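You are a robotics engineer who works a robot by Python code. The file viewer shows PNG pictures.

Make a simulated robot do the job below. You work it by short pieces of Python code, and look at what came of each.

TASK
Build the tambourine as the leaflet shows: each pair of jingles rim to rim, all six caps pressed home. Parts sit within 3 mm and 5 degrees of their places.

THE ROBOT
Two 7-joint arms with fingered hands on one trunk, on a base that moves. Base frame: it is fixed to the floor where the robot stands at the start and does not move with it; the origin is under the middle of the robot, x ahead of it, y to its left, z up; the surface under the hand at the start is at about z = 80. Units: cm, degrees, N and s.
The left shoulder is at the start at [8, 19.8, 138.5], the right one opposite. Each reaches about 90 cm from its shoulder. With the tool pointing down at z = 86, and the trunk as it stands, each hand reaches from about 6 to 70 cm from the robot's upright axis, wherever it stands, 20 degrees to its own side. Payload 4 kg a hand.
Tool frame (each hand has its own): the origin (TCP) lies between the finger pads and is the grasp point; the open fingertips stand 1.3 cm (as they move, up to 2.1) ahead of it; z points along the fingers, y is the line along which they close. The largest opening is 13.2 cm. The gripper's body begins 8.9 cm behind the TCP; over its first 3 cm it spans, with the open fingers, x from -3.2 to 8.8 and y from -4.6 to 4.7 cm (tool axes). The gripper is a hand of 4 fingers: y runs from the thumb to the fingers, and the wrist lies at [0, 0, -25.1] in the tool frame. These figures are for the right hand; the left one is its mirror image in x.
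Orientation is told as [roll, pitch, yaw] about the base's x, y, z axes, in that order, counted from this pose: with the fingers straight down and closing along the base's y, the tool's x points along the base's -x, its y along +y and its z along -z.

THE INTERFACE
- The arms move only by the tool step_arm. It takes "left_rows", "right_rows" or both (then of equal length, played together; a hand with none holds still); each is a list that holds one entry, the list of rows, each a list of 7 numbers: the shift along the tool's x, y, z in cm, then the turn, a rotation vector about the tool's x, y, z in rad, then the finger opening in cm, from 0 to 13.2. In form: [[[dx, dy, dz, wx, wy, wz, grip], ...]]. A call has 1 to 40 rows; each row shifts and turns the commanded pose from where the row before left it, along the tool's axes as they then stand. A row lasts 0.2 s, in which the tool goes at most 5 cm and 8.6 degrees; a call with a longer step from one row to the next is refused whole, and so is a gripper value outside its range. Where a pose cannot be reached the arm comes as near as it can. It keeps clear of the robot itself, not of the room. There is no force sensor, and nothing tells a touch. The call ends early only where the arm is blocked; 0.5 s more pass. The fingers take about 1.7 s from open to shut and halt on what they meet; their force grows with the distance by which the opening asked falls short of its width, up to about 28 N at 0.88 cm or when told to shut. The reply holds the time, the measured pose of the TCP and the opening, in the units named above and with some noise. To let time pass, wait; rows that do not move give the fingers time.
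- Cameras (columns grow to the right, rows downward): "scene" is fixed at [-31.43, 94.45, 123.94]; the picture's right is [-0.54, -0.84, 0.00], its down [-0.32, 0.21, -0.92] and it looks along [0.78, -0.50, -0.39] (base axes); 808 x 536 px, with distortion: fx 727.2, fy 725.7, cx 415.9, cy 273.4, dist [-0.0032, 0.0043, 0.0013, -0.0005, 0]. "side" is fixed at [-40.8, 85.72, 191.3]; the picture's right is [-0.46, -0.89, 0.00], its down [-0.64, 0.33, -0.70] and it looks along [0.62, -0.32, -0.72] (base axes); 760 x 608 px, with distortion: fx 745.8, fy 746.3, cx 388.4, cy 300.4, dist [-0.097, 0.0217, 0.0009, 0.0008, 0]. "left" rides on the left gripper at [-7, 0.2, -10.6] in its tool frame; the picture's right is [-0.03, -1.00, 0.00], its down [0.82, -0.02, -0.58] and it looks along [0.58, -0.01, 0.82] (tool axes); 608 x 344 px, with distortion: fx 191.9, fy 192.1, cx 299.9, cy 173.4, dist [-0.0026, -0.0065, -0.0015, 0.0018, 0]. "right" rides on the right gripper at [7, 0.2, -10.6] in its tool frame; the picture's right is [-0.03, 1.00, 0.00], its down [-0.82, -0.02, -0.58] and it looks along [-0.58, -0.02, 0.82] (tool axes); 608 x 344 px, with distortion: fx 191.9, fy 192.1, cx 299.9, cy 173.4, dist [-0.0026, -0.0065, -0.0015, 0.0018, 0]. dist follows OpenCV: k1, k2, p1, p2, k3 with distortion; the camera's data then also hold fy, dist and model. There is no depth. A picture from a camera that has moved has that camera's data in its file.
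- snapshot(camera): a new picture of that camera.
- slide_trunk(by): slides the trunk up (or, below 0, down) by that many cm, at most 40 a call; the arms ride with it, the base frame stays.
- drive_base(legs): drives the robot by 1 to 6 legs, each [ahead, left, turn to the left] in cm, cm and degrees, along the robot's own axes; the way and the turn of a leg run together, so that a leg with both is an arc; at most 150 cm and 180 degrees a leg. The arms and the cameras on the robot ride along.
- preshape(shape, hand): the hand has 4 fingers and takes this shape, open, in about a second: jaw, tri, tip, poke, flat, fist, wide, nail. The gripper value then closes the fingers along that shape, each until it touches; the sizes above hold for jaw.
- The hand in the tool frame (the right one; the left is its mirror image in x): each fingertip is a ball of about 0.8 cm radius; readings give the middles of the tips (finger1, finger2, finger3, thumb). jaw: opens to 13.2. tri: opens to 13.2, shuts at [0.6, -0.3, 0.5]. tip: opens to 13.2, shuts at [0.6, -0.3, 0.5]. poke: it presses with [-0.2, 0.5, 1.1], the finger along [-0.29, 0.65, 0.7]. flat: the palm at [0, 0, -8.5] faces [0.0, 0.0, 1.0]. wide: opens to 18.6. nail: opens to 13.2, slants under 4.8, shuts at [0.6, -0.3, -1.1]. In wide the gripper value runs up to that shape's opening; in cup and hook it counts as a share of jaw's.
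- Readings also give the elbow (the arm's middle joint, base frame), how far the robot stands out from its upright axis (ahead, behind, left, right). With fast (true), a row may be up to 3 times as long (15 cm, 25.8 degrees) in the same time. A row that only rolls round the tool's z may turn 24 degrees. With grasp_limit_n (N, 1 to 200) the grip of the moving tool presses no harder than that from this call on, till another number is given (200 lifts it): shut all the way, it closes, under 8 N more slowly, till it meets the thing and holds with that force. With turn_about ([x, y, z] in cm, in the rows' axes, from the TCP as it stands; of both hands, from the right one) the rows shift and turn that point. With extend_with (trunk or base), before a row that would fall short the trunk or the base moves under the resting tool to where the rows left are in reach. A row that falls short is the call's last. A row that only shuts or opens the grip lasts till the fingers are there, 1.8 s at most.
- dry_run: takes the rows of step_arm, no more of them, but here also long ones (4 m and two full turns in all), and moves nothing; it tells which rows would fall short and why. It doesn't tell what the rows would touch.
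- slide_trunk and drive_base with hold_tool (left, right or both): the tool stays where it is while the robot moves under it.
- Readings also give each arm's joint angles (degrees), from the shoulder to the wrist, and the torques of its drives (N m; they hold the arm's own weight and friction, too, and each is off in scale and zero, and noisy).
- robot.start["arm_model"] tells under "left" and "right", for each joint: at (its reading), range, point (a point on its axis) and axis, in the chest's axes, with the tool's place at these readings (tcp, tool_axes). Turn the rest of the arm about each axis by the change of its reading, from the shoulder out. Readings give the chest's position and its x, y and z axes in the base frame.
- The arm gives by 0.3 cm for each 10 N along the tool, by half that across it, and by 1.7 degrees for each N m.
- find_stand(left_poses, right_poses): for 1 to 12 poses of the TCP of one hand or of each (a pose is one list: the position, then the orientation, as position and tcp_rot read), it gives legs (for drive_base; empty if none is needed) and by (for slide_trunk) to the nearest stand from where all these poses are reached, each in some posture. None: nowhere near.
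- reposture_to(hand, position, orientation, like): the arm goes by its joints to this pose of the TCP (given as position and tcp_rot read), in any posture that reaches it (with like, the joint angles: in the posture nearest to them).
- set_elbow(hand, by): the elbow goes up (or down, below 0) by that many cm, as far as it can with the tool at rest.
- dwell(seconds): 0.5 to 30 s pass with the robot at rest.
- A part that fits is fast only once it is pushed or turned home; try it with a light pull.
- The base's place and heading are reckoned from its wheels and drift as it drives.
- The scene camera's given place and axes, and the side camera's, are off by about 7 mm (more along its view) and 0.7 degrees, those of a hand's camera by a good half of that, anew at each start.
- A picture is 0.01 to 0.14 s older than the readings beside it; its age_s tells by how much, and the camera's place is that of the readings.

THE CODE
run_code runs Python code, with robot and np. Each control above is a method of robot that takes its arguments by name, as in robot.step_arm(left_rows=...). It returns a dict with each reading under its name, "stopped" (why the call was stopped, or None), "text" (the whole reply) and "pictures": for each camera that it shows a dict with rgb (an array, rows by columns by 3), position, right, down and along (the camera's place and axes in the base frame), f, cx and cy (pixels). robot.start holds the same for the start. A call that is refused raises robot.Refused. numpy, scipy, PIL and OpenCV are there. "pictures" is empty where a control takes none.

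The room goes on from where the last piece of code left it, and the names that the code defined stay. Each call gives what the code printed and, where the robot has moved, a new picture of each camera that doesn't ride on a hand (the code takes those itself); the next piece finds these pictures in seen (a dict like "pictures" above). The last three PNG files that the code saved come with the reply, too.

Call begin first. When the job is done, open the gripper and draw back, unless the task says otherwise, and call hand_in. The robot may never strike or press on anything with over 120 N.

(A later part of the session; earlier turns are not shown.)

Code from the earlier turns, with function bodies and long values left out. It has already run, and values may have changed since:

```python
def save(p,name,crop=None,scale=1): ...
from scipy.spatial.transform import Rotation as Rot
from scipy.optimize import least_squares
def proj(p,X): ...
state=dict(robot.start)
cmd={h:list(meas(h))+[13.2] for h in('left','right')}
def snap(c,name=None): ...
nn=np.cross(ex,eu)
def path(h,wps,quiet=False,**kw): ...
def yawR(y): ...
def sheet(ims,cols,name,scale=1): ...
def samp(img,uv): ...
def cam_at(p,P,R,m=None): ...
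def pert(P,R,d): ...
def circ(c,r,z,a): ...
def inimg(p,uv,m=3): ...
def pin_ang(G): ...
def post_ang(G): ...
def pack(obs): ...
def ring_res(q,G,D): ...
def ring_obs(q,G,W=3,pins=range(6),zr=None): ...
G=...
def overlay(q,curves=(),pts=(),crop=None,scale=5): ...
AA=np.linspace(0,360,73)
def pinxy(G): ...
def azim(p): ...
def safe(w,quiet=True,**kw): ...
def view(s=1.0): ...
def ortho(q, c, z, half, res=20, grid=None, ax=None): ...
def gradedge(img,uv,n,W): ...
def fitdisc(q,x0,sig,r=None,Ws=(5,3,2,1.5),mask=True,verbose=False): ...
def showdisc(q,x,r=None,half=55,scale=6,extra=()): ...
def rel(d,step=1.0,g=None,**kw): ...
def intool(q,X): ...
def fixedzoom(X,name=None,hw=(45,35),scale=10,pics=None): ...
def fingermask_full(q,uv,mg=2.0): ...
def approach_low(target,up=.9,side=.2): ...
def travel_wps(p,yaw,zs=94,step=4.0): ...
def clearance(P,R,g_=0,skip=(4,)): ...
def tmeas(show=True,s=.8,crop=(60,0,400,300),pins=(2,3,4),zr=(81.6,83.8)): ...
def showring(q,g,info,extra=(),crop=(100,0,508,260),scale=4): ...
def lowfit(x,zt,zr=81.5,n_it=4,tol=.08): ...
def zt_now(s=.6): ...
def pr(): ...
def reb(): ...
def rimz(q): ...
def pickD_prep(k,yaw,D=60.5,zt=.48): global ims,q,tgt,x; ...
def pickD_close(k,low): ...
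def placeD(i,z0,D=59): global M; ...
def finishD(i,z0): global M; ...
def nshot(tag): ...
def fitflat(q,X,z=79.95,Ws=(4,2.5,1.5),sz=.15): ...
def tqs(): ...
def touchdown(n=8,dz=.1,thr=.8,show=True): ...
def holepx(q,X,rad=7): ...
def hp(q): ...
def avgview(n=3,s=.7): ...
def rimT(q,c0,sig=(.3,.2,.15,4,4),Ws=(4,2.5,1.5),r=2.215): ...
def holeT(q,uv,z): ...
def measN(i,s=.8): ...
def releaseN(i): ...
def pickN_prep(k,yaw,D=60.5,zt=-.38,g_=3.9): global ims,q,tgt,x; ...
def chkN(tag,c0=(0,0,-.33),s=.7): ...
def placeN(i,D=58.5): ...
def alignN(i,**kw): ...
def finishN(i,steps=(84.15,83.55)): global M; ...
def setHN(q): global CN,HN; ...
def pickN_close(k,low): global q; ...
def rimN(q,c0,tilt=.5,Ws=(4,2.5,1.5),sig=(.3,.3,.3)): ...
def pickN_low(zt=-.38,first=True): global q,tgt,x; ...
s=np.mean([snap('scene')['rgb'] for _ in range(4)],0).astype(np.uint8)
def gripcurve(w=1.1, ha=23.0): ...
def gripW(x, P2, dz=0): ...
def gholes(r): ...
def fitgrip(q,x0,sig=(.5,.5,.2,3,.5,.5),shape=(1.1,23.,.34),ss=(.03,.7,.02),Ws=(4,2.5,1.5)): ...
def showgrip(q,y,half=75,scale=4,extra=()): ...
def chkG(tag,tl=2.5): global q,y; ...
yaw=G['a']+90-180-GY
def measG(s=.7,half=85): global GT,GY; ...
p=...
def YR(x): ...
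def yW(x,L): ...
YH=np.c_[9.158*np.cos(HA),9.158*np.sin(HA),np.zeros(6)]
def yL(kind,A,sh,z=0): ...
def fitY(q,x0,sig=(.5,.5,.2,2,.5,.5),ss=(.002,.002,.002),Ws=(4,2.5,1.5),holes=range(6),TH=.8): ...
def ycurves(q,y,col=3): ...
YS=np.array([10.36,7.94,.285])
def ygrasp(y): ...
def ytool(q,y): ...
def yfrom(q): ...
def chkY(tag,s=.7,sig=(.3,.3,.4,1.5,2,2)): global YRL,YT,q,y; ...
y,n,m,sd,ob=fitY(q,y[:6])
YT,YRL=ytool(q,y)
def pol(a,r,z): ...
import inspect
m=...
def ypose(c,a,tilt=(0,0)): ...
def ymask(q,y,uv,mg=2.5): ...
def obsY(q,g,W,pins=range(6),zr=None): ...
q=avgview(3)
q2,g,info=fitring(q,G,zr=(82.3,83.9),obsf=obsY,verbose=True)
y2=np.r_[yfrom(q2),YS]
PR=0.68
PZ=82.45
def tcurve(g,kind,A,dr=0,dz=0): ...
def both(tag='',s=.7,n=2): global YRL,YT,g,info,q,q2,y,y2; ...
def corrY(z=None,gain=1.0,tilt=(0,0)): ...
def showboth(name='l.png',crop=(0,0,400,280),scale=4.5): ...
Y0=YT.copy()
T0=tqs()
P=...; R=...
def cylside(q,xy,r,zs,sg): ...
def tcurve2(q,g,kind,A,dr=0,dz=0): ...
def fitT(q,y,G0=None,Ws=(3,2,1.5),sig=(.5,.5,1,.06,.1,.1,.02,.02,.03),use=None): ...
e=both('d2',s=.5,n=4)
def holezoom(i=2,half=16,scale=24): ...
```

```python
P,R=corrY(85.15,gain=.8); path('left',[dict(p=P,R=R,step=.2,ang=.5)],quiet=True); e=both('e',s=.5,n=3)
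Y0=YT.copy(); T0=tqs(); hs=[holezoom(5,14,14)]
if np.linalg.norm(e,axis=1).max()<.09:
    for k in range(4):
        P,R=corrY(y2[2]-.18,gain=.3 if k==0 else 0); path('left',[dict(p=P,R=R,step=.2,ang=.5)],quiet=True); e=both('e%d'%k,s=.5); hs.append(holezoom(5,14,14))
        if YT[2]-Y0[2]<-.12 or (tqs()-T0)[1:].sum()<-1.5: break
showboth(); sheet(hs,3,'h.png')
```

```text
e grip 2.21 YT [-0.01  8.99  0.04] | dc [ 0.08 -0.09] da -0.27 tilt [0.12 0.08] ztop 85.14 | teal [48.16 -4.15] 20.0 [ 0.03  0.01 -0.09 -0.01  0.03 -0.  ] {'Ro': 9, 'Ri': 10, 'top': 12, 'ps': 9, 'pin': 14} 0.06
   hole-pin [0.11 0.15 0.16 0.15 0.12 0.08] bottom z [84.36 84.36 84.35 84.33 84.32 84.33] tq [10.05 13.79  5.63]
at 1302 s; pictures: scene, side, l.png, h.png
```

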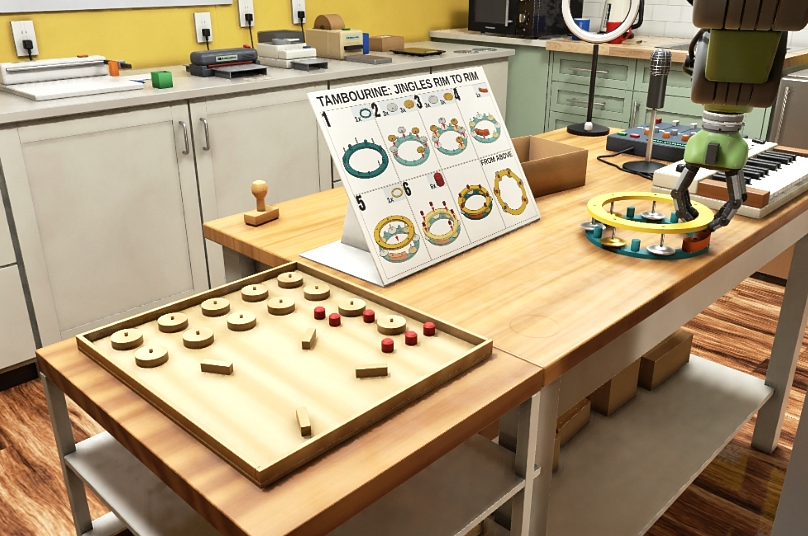

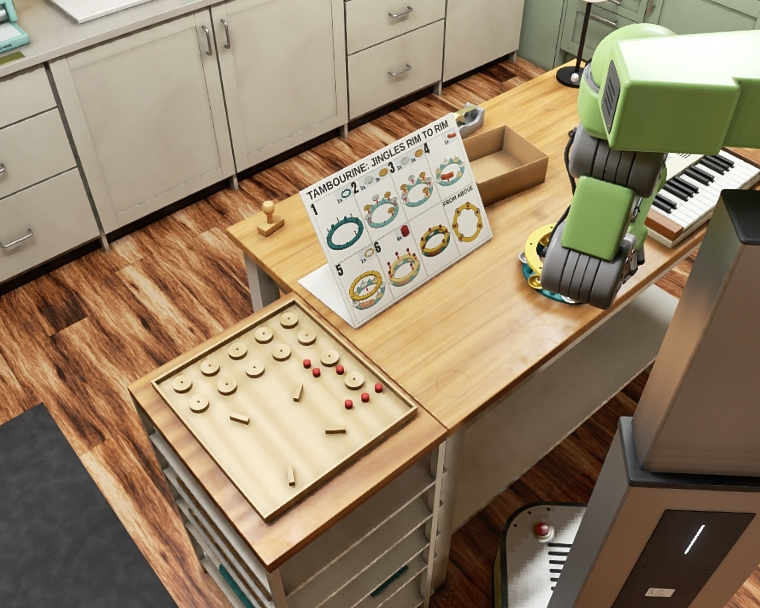

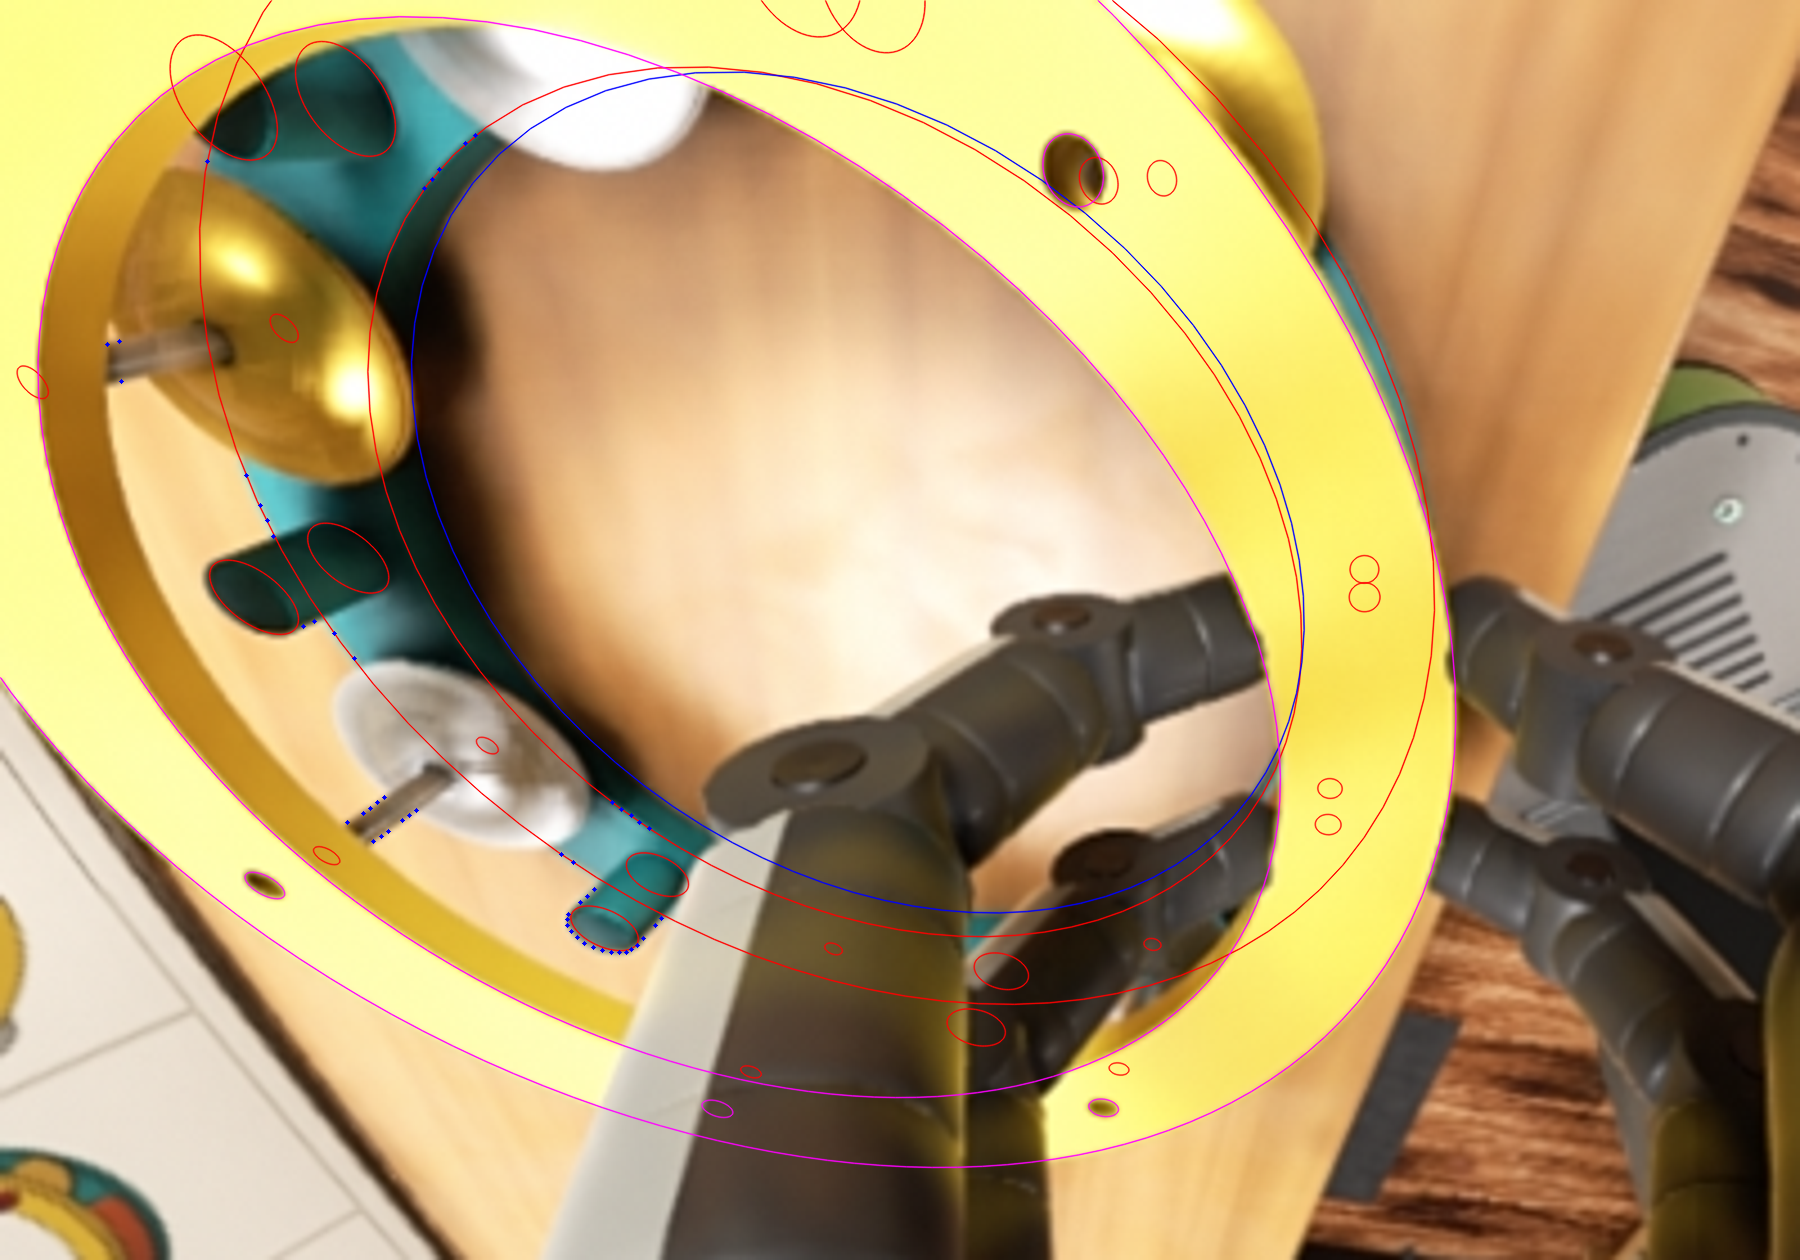

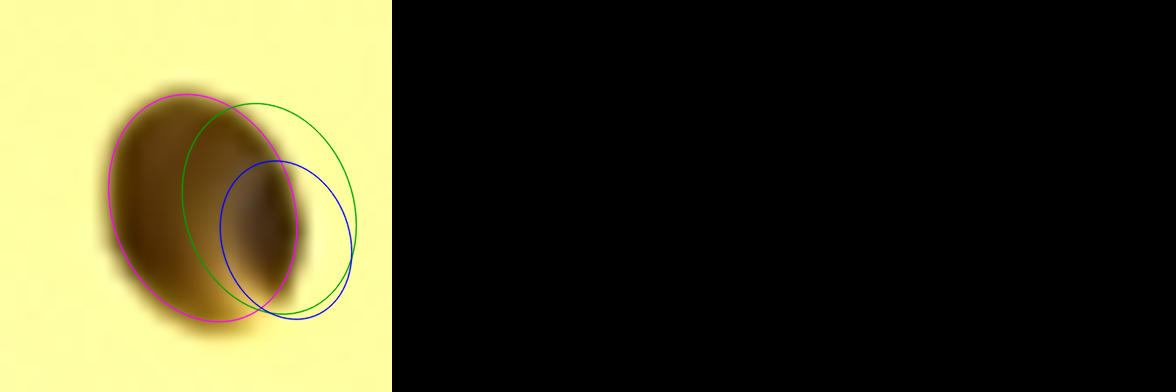

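```python
def approachY(P,R,up=1.0):
    a=np.radians(azim(P)); t=np.array([-np.sin(a),np.cos(a),0]); Rz=Rot.from_euler('z',1.0,degrees=True).as_matrix()
    path('left',[dict(p=cmd['left'][0]+[0,0,.5],step=.5),dict(p=P+[0,0,up+.4]+.3*t,R=Rz@R,step=.6,ang=.6),dict(p=P+[0,0,up],R=R,step=.3,ang=.5),dict(p=P,step=.25)],quiet=True)
P,R=corrY(85.2,gain=.5); approachY(P,R); e=both('f0',s=.6,n=3)
for k in range(4):
    if np.linalg.norm(e,axis=1).max()<.045: break
    P,R=corrY(85.2,gain=.9); approachY(P,R); e=both('f%d'%(k+1),s=.6,n=3)
save(holezoom(5,14,14),'h.png')
```

```text
f0 grip 2.2 YT [0.   9.   0.04] | dc [0.09 0.07] da -0.01 tilt [-0.17 -0.09] ztop 85.26 | teal [48.09 -4.21] 19.97 [ 0.06  0.03 -0.11 -0.01  0.03  0.01] {'Ro': 7, 'Ri': 6, 'top': 13, 'ps': 7, 'pin': 21} 0.09
   hole-pin [0.11 0.11 0.11 0.11 0.11 0.11] bottom z [84.44 84.44 84.46 84.48 84.49 84.49] tq [ 9.77 13.88  5.67]
f1 grip 2.2 YT [0.01 9.   0.05] | dc [0.03 0.01] da 0.13 tilt [0.12 0.22] ztop 85.12 | teal [48.04 -4.08] 20.05 [ 0.04  0.02 -0.12 -0.01  0.02  0.01] {'Ro': 9, 'Ri': 11, 'top': 10, 'ps': 10, 'pin': 18} 0.07
   hole-pin [0.02 0.01 0.03 0.04 0.05 0.05] bottom z [84.35 84.34 84.3  84.28 84.28 84.31] tq [10.28 13.74  5.68]
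f2 grip 2.26 YT [-0.04  9.02  0.11] | dc [ 0.03 -0.  ] da -0.24 tilt [-0.09  0.22] ztop 85.13 | teal [48.11 -4.18] 20.05 [ 0.02  0.   -0.09 -0.01  0.03  0.01] {'Ro': 10, 'Ri': 9, 'top': 7, 'ps': 11, 'pin': 15} 0.05
   hole-pin [0.06 0.06 0.06 0.05 0.03 0.01] bottom z [84.35 84.31 84.29 84.29 84.32 84.35] tq [10.08 13.9   5.66]
f3 grip 2.26 YT [-0.04  9.02  0.12] | dc [-0.04  0.04] da 0.11 tilt [-0.44  0.18] ztop 85.23 | teal [48.01 -4.13] 20.07 [ 0.03  0.02 -0.09 -0.01  0.03  0.01] {'Ro': 9, 'Ri': 10, 'top': 11, 'ps': 10, 'pin': 14} 0.09
   hole-pin [0.06 0.07 0.07 0.07 0.05 0.04] bottom z [84.41 84.36 84.36 84.4  84.47 84.5 ] tq [ 9.8  13.91  5.69]
f4 grip 2.26 YT [-0.03  9.02  0.12] | dc [-0.03 -0.04] da -0.33 tilt [ 0.3  -0.33] ztop 85.22 | teal [48.12 -4.2 ] 19.97 [ 0.02 -0.   -0.11 -0.01  0.03  0.01] {'Ro': 12, 'Ri': 8, 'top': 13, 'ps': 11, 'pin': 20} 0.07
   hole-pin [0.   0.04 0.08 0.1  0.1  0.08] bottom z [84.41 84.47 84.49 84.47 84.41 84.36] tq [ 9.91 13.91  5.6 ]
at 1316 s; pictures: scene, side, h.png
```

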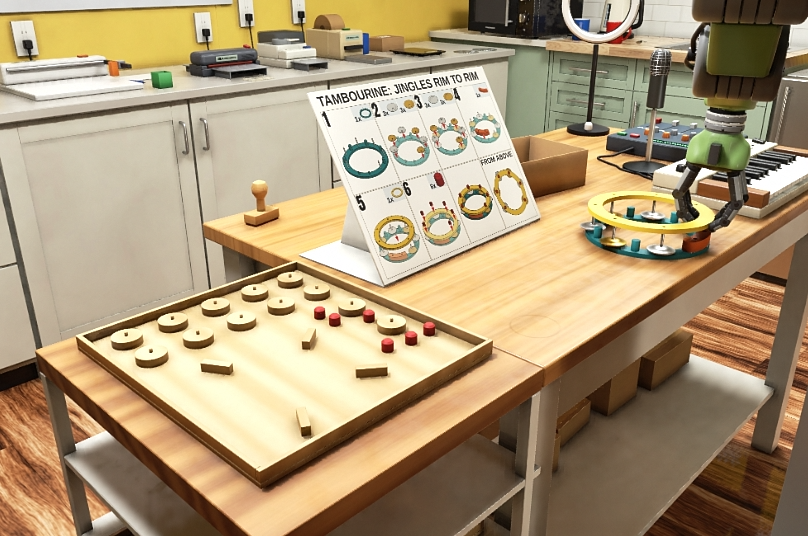

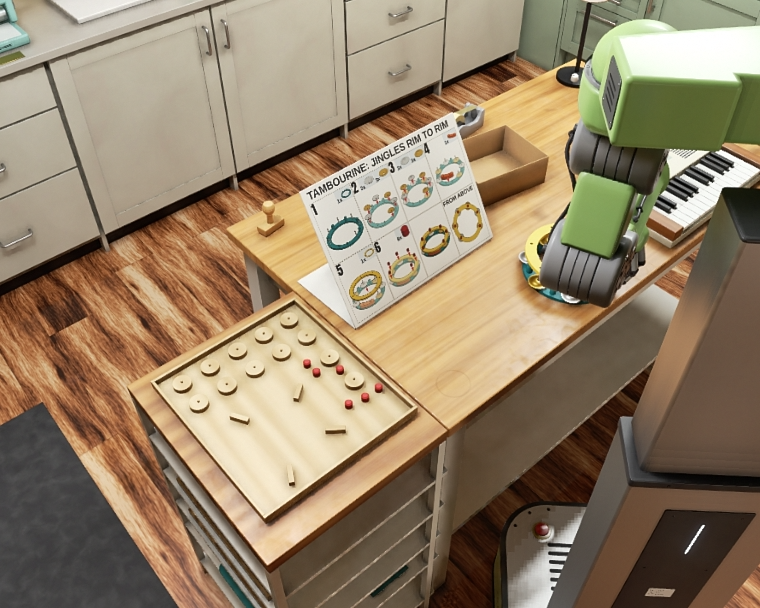

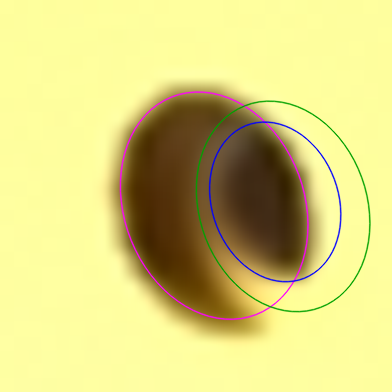

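```python
for k in range(5):
    P,R=corrY(85.15,gain=.5); approachY(P,R,up=.7); e=both('g%d'%k,s=.6,n=3)
    if np.linalg.norm(e,axis=1).max()<.06: break
Y0=YT.copy(); T0=tqs(); hs=[holezoom(5,14,14)]
if np.linalg.norm(e,axis=1).max()<.07:
    for k in range(4):
        rel([0,0,-.17],.2); e=both('h%d'%k,s=.5); hs.append(holezoom(5,14,14))
        if YT[2]-Y0[2]<-.12 or (tqs()-T0)[1:].sum()<-1.5: break
showboth(); sheet(hs,3,'h.png')
```

```text
g0 grip 2.28 YT [0.02 9.06 0.18] | dc [-0.06  0.13] da 0.56 tilt [-0.23  0.48] ztop 85.12 | teal [48.11 -4.17] 20.02 [ 0.02  0.01 -0.09 -0.01  0.02  0.  ] {'Ro': 10, 'Ri': 10, 'top': 8, 'ps': 9, 'pin': 12} 0.08
   hole-pin [0.13 0.2  0.23 0.22 0.18 0.11] bottom z [84.36 84.29 84.24 84.24 84.3  84.37] tq [ 9.92 13.67  5.56]
g1 grip 2.24 YT [0.04 9.06 0.23] | dc [ 0.02 -0.03] da 0.42 tilt [-0.36  0.63] ztop 85.01 | teal [48.03 -4.13] 19.95 [ 0.05  0.02 -0.09 -0.01  0.01  0.01] {'Ro': 10, 'Ri': 9, 'top': 3, 'ps': 8, 'pin': 11} 0.08
   hole-pin [0.09 0.07 0.04 0.04 0.07 0.09] bottom z [84.26 84.16 84.1  84.12 84.2  84.29] tq [10.07 13.84  5.67]
g2 grip 2.24 YT [0.04 9.06 0.24] | dc [-0.02  0.03] da 0.1 tilt [0.05 0.06] ztop 85.18 | teal [48.08 -4.12] 20.01 [ 0.11  0.07 -0.11 -0.01  0.03  0.  ] {'Ro': 8, 'Ri': 7, 'top': 11, 'ps': 8, 'pin': 16} 0.09
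   hole-pin [0.03 0.04 0.05 0.05 0.04 0.02] bottom z [84.39 84.39 84.38 84.37 84.37 84.37] tq [10.04 13.84  5.63]
h0 grip 2.24 YT [0.03 9.06 0.24] | dc [-0.04 -0.02] da 0.17 tilt [0.05 0.03] ztop 85.08 | teal [48.09 -4.13] 19.92 [ 0.08  0.03 -0.09 -0.01  0.02  0.01] {'Ro': 9, 'Ri': 9, 'top': 10, 'ps': 9, 'pin': 14} 0.07
   hole-pin [0.07 0.07 0.06 0.04 0.02 0.03] bottom z [84.29 84.29 84.28 84.28 84.27 84.28] tq [ 9.93 13.88  5.63]
h1 grip 2.22 YT [-0.    9.05  0.22] | dc [-0.03 -0.02] da -0.23 tilt [ 0.18 -0.01] ztop 84.93 | teal [48.06 -4.08] 20.07 [ 0.07  0.04 -0.12 -0.01  0.02  0.  ] {'Ro': 11, 'Ri': 7, 'top': 6, 'ps': 10, 'pin': 16} 0.07
   hole-pin [0.02 0.01 0.04 0.06 0.07 0.07] bottom z [84.14 84.16 84.15 84.13 84.11 84.1 ] tq [10.   13.73  5.66]
h2 grip 2.22 YT [0.   9.05 0.22] | dc [-0.03 -0.  ] da -0.2 tilt [0.2 0. ] ztop 84.75 | teal [48.11 -4.08] 20.0 [ 0.08  0.06 -0.08 -0.01 -0.    0.01] {'Ro': 10, 'Ri': 9, 'top': 1, 'ps': 11, 'pin': 12} 0.06
   hole-pin [0.03 0.   0.02 0.05 0.06 0.06] bottom z [83.96 83.98 83.97 83.94 83.92 83.91] tq [ 9.94 13.69  5.57]
h3 grip 2.22 YT [0.   9.05 0.22] | dc [-0.01  0.03] da -0.1 tilt [0.19 0.03] ztop 84.55 | teal [48.07 -4.19] 19.95 [ 0.03  0.01 -0.07 -0.01  0.    0.01] {'Ro': 10, 'Ri': 7, 'ps': 9, 'pin': 9} 0.05
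   hole-pin [0.04 0.03 0.02 0.02 0.03 0.04] bottom z [83.77 83.78 83.77 83.74 83.72 83.72] tq [ 9.66 13.65  5.56]
at 1328 s; pictures: scene, side, l.png, h.png
```

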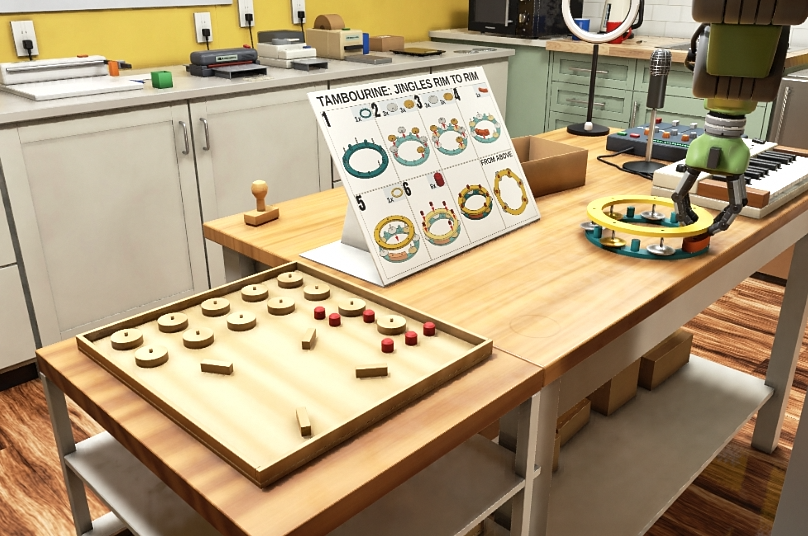

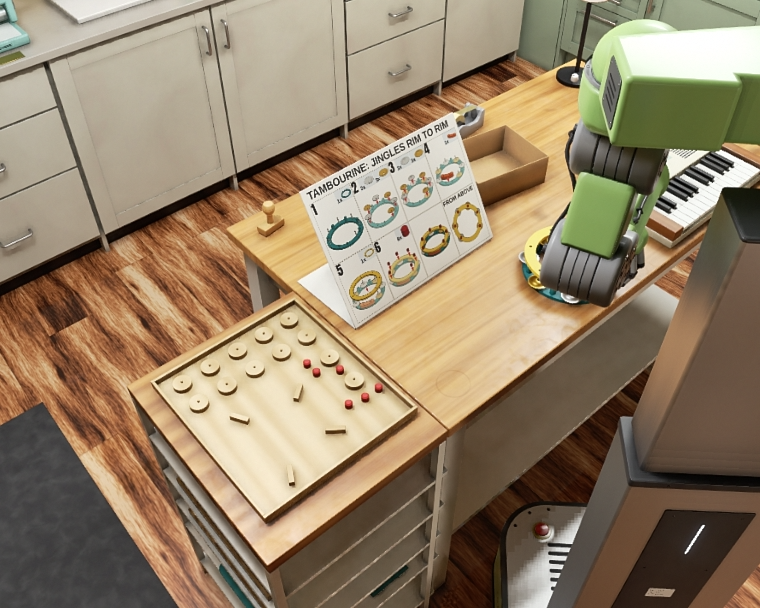

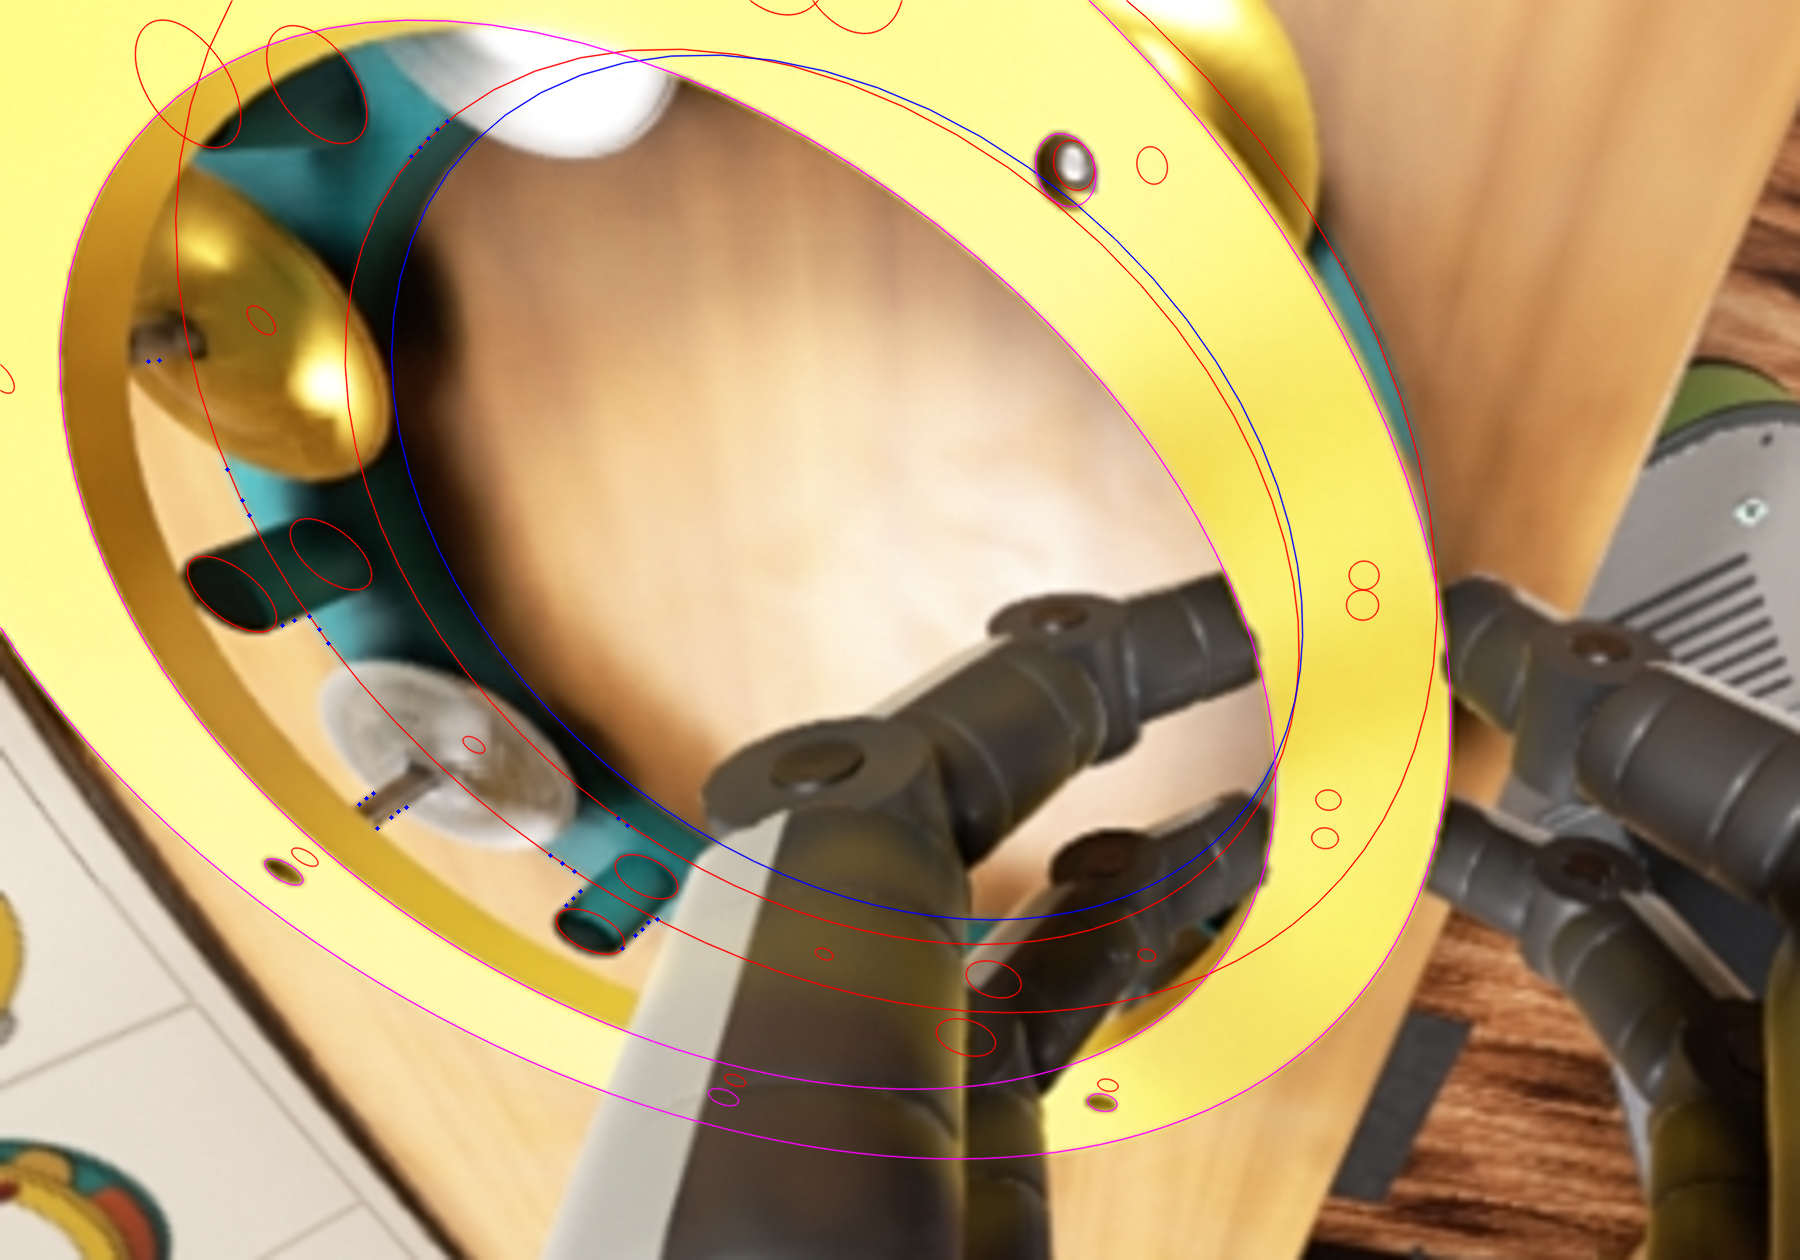

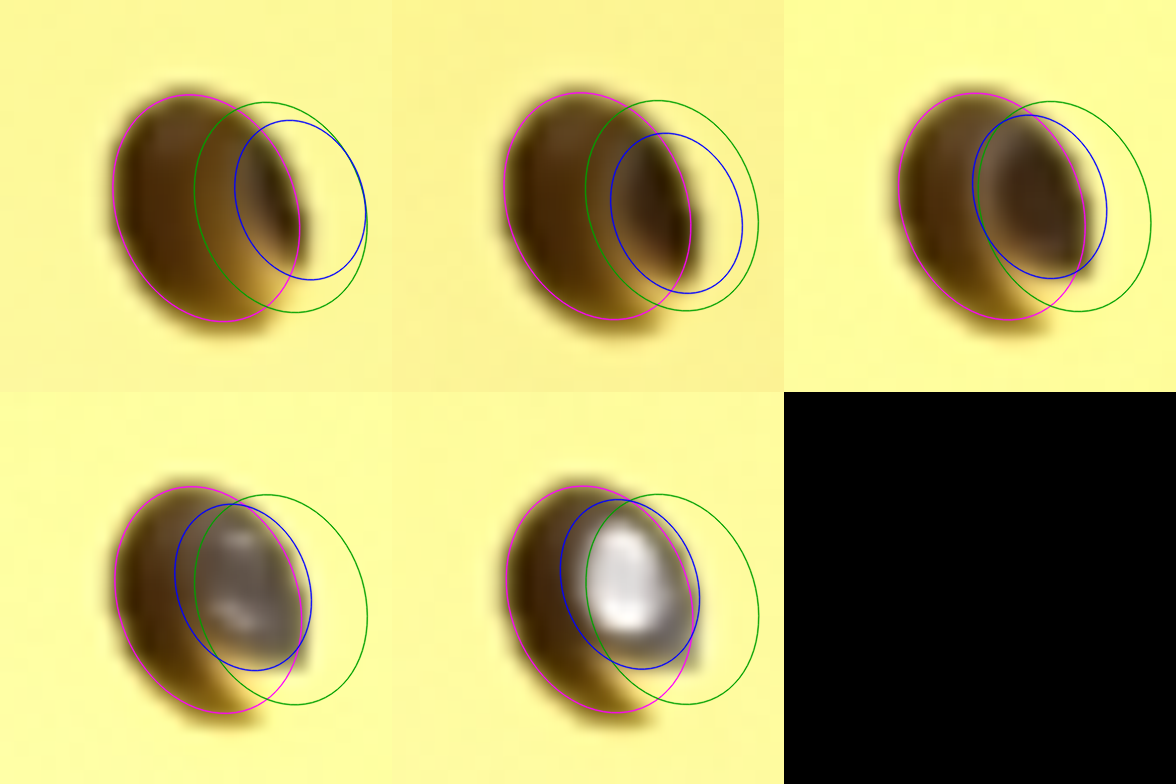

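```python
def chk2(tag):
    global q,y,YT,YRL
    q=view(.5); y,nn,m,sd,ob=fitY(q,yfrom(q),sig=(.3,.3,.4,1.5,2,2),Ws=(6,4,2.5,1.5)); YT,YRL=ytool(q,y)
    print(tag,'grip',state['left_grip_width'],'YT',YT,'c',y[:3],'a',y[3].round(2),'tilt',y[4:6],'dT',(tqs()-T0).round(2))
for k in range(6):
    rel([0,0,-.25 if y[2]>83.6 else -.12],.2); chk2('i%d'%k)
    if YT[2]-Y0[2]<-.12 or (tqs()-T0)[1:].sum()<-1.5 or y[2]<83.2: break
save(q,'l.png',scale=2)
```

```text
i0 grip 2.12 YT [-0.03  9.03  0.25] c [48.02 -4.06 84.3 ] a 19.65 tilt [0.09 0.39] dT [-0.05 -0.05 -0.06]
i1 grip 2.12 YT [-0.03  9.03  0.24] c [47.98 -4.14 84.01] a 19.62 tilt [0.04 0.15] dT [-0.19 -0.09 -0.01]
i2 grip 2.12 YT [-0.03  9.03  0.24] c [48.08 -4.24 83.78] a 19.73 tilt [0.06 0.28] dT [ 0.2  -0.03  0.01]
i3 grip 2.12 YT [-0.03  9.02  0.24] c [48.05 -4.29 83.42] a 19.61 tilt [0.07 0.19] dT [ 0.15 -0.1  -0.01]
i4 grip 2.12 YT [-0.03  9.03  0.25] c [48.12 -4.18 83.5 ] a 19.72 tilt [0.12 0.25] dT [-0.03 -0.14 -0.05]
i5 grip 2.12 YT [-0.03  9.02  0.25] c [48.11 -4.25 83.32] a 19.46 tilt [0.08 0.23] dT [ 0.12 -0.12 -0.06]
at 1334 s; pictures: scene, side, l.png
```

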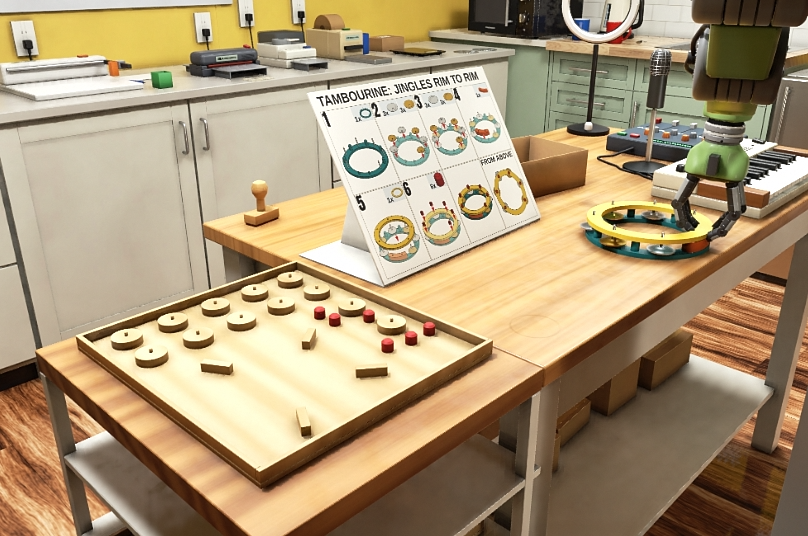

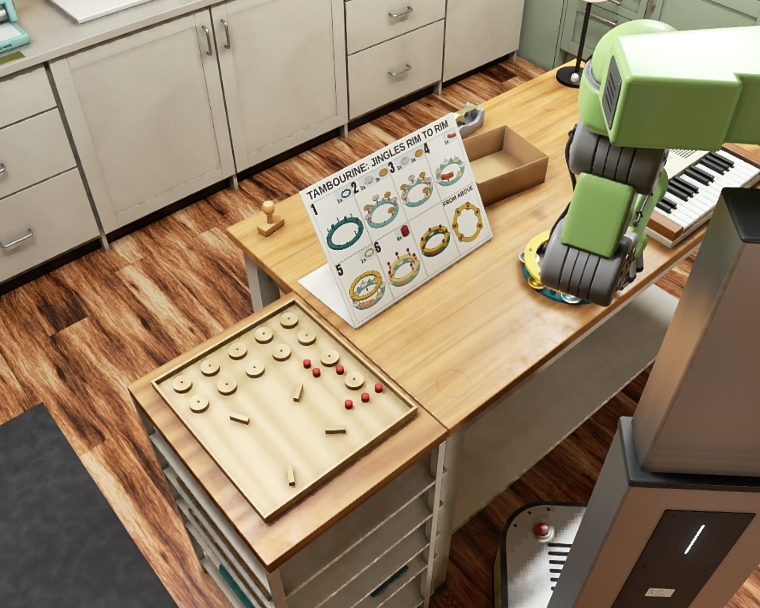

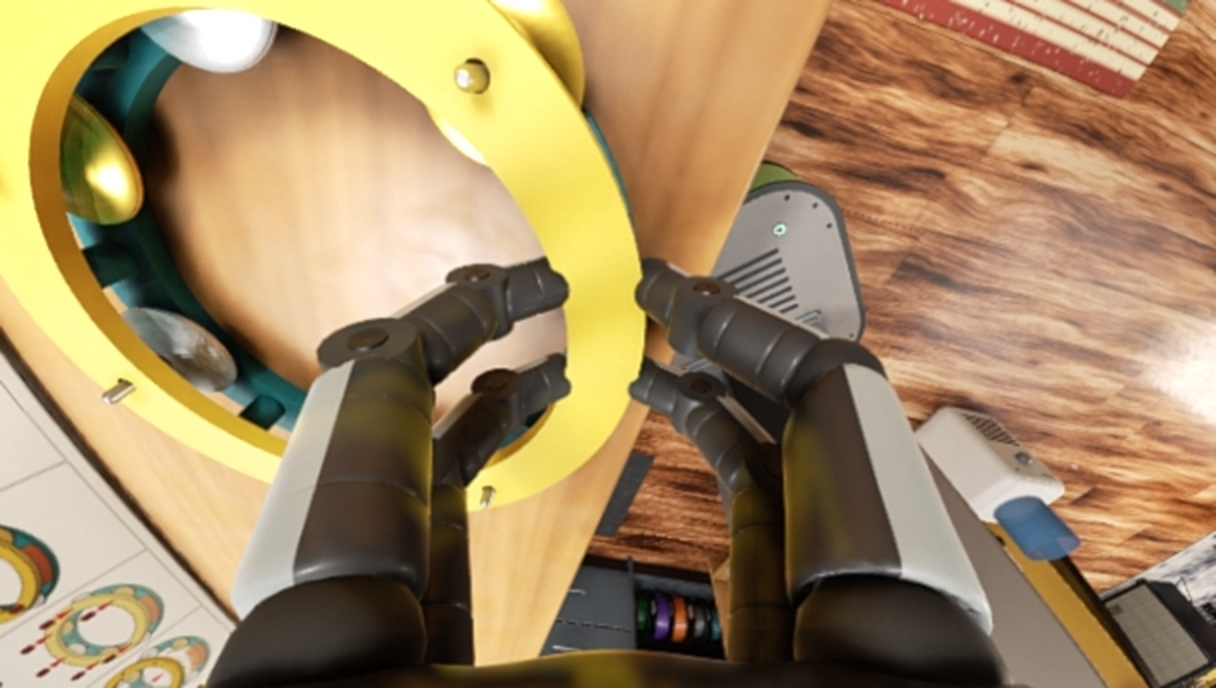

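```python
for k in range(3):
    rel([0,0,-.08],.1); chk2('j%d'%k)
    if YT[2]-Y0[2]<-.06 or (tqs()-T0)[1:].sum()<-.8: break
path('left',[dict(g=2.0,n=2),dict(g=2.6,n=2),dict(g=3.4,n=2),dict(g=4.2,n=2)],quiet=True)
chk2('open'); qa=q
rel([0,0,2.5],.6); rel([0,0,4],1.5)
q=avgview(3); save(q,'l.png',scale=2); save(qa,'l0.png',scale=2)
```

```text
j0 grip 2.02 YT [0.19 9.02 0.1 ] c [47.95 -4.11 83.74] a 21.93 tilt [-1.73 -2.06] dT [-3.09 -4.03 -2.12]
open grip 4.39 YT [0.13 9.03 0.22] c [47.95 -4.12 83.32] a 22.14 tilt [0.04 0.13] dT [-0.39 -0.65 -0.29]
at 1341 s; pictures: scene, side, l.png, l0.png
```

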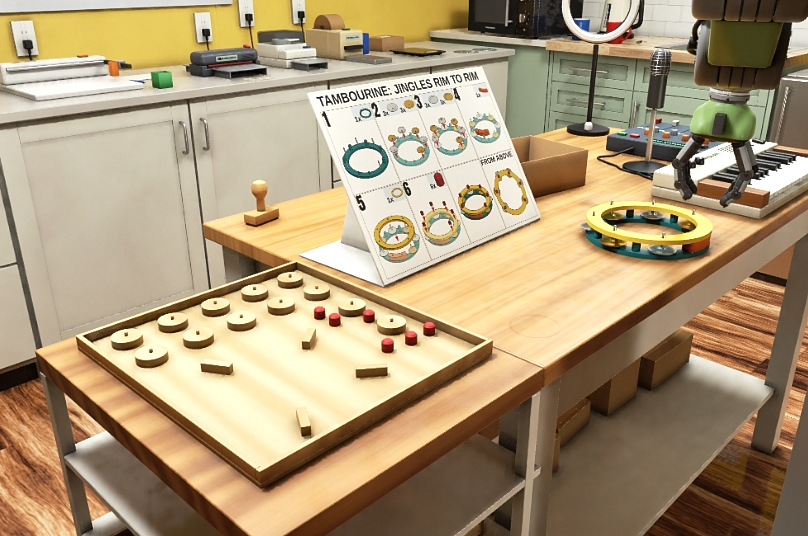

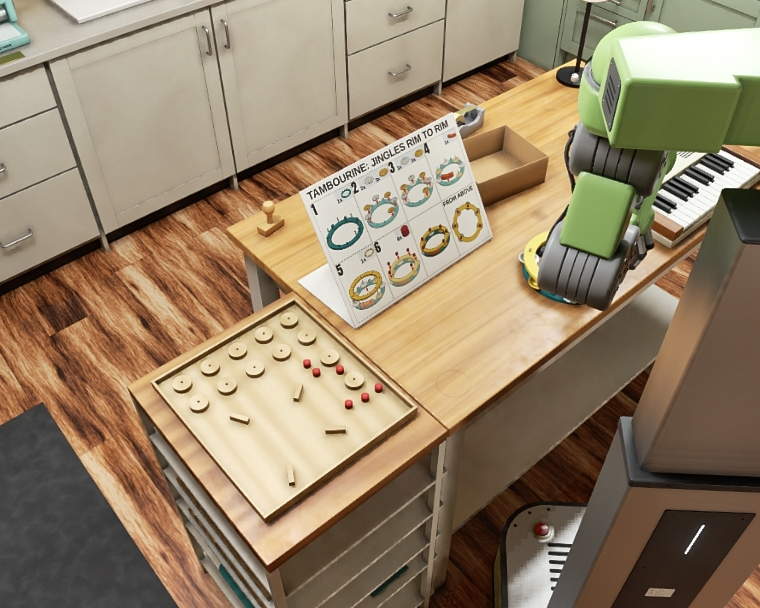

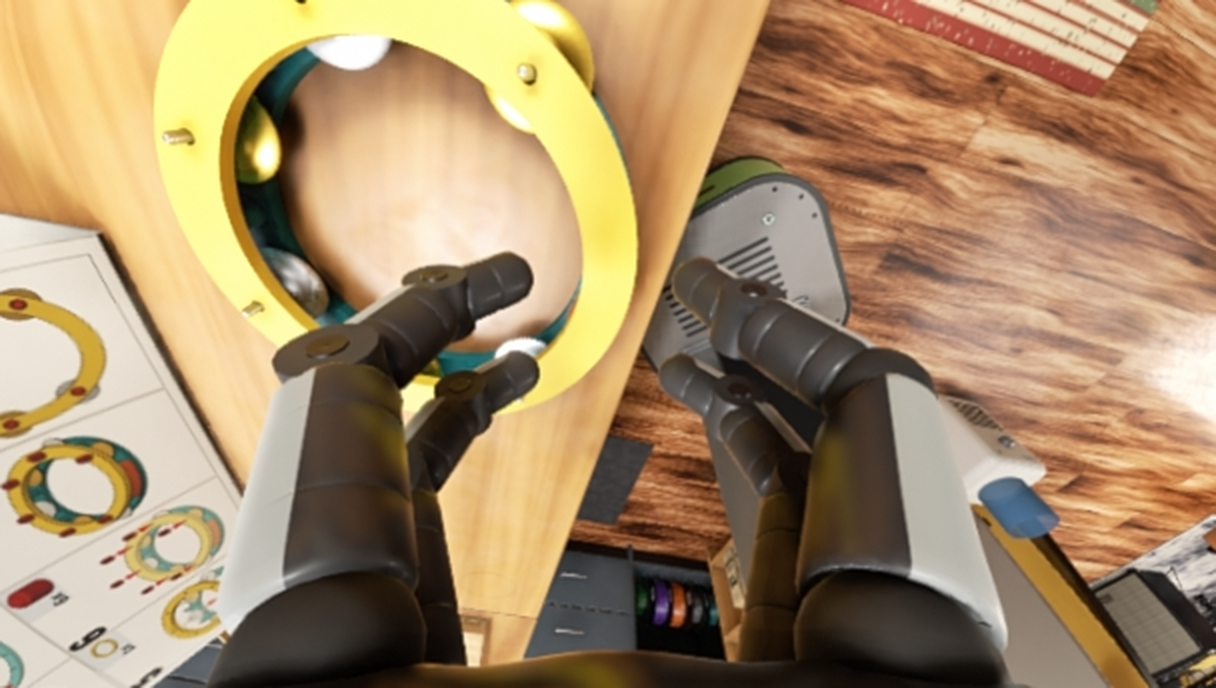

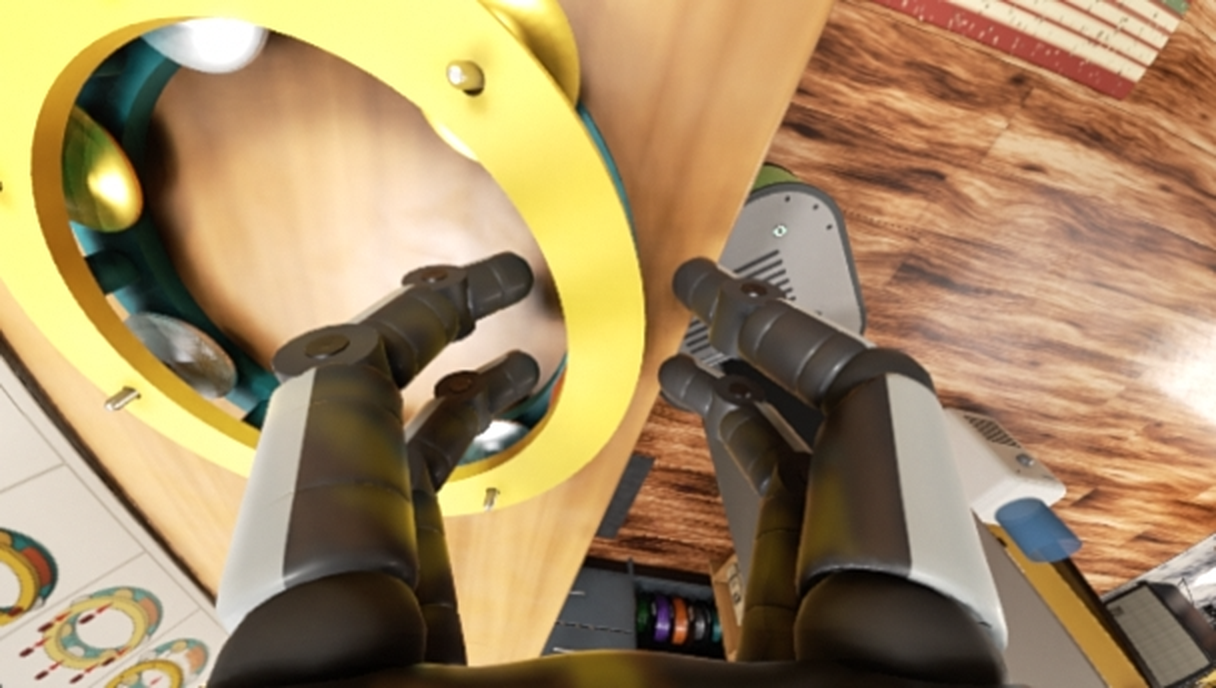

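```python
GY=np.r_[47.95,-4.12,83.3,22.1,0,0]
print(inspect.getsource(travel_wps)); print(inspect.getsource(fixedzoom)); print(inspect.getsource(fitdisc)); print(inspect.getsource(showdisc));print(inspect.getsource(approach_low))
yaw=-63; R=yawR(yaw)
p=np.r_[GY[:2],97]+R@np.array([6.5,0,0]); print(p,azim(p))
safe([dict(p=cmd['left'][0]+[0,0,4],g=9),dict(p=p,R=R,step=3)])
q=avgview(3); y,nn,m,sd,ob=fitY(q,GY,sig=(.5,.5,.3,2,1,1),Ws=(4,2.5,1.5),holes=[]); print(y,nn,m,sd)
save(overlay(q,ycurves(q,y),crop=(150,0,450,220),scale=5),'l.png')
s=snap('scene'); save(s,'s.png',crop=(560,170,740,280),scale=8)
```

```text
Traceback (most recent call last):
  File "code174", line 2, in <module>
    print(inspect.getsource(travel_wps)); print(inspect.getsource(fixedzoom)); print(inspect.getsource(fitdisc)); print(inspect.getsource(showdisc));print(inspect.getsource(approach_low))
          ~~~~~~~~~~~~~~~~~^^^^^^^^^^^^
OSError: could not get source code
at 1341 s; pictures: none, as the robot has not moved
```

```python
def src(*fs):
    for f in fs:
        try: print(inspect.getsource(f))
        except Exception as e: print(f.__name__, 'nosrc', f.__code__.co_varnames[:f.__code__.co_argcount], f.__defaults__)
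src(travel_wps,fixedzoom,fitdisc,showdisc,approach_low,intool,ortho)
yaw=-63; R=yawR(yaw)
p=np.r_[GY[:2],97]+R@np.array([6.5,0,0]); print(p,azim(p))
safe([dict(p=cmd['left'][0]+[0,0,4],g=9),dict(p=p,R=R,step=3)])
q=avgview(3); y,nn,m,sd,ob=fitY(q,GY,sig=(.5,.5,.3,2,1,1),Ws=(4,2.5,1.5),holes=[]); print(y,nn,m,sd)
save(overlay(q,ycurves(q,y),crop=(150,0,450,220),scale=5),'l.png')
s=snap('scene'); save(s,'s.png',crop=(560,170,740,280),scale=8)
```

```text
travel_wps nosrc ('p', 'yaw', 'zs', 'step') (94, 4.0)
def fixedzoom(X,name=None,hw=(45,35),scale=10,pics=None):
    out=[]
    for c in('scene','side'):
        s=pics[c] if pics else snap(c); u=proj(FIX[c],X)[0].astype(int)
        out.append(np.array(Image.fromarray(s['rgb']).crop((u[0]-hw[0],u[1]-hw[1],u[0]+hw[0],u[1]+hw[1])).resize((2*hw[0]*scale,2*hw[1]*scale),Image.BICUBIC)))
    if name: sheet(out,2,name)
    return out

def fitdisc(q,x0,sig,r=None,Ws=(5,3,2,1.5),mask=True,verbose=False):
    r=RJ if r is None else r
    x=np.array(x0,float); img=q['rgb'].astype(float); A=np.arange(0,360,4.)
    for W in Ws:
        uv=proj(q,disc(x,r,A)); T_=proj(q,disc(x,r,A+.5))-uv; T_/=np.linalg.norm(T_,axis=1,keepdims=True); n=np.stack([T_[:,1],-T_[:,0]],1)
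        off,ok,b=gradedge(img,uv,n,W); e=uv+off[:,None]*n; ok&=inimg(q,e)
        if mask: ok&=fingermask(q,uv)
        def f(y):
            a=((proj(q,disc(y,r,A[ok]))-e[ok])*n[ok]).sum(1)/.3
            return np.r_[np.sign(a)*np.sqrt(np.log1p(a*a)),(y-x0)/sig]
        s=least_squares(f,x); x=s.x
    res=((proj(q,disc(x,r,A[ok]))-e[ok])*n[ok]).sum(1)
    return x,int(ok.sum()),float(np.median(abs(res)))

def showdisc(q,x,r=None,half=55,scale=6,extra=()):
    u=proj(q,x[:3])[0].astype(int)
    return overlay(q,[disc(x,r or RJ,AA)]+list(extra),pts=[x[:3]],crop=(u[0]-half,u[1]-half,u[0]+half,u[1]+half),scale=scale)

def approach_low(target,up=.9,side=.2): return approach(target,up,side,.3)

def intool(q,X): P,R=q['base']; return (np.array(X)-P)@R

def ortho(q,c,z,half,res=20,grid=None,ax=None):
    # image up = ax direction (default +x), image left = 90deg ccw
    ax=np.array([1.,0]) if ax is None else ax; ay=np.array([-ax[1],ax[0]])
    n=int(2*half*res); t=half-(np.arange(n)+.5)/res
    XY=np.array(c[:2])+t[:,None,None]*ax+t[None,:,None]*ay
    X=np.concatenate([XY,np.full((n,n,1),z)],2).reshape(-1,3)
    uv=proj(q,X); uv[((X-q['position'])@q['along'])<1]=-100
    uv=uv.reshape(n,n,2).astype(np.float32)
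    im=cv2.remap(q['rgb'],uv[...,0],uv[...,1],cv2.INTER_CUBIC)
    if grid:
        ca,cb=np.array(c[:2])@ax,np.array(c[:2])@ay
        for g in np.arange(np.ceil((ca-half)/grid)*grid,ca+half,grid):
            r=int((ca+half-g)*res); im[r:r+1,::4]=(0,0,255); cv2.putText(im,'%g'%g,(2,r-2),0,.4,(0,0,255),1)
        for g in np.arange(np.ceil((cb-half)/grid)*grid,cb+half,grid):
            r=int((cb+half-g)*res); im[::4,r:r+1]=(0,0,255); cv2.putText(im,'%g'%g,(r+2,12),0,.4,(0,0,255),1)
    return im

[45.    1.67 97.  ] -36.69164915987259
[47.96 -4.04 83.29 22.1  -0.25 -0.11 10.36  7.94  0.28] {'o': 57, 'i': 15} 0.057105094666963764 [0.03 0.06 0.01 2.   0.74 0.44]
at 1343 s; pictures: scene, side, l.png, s.png
```

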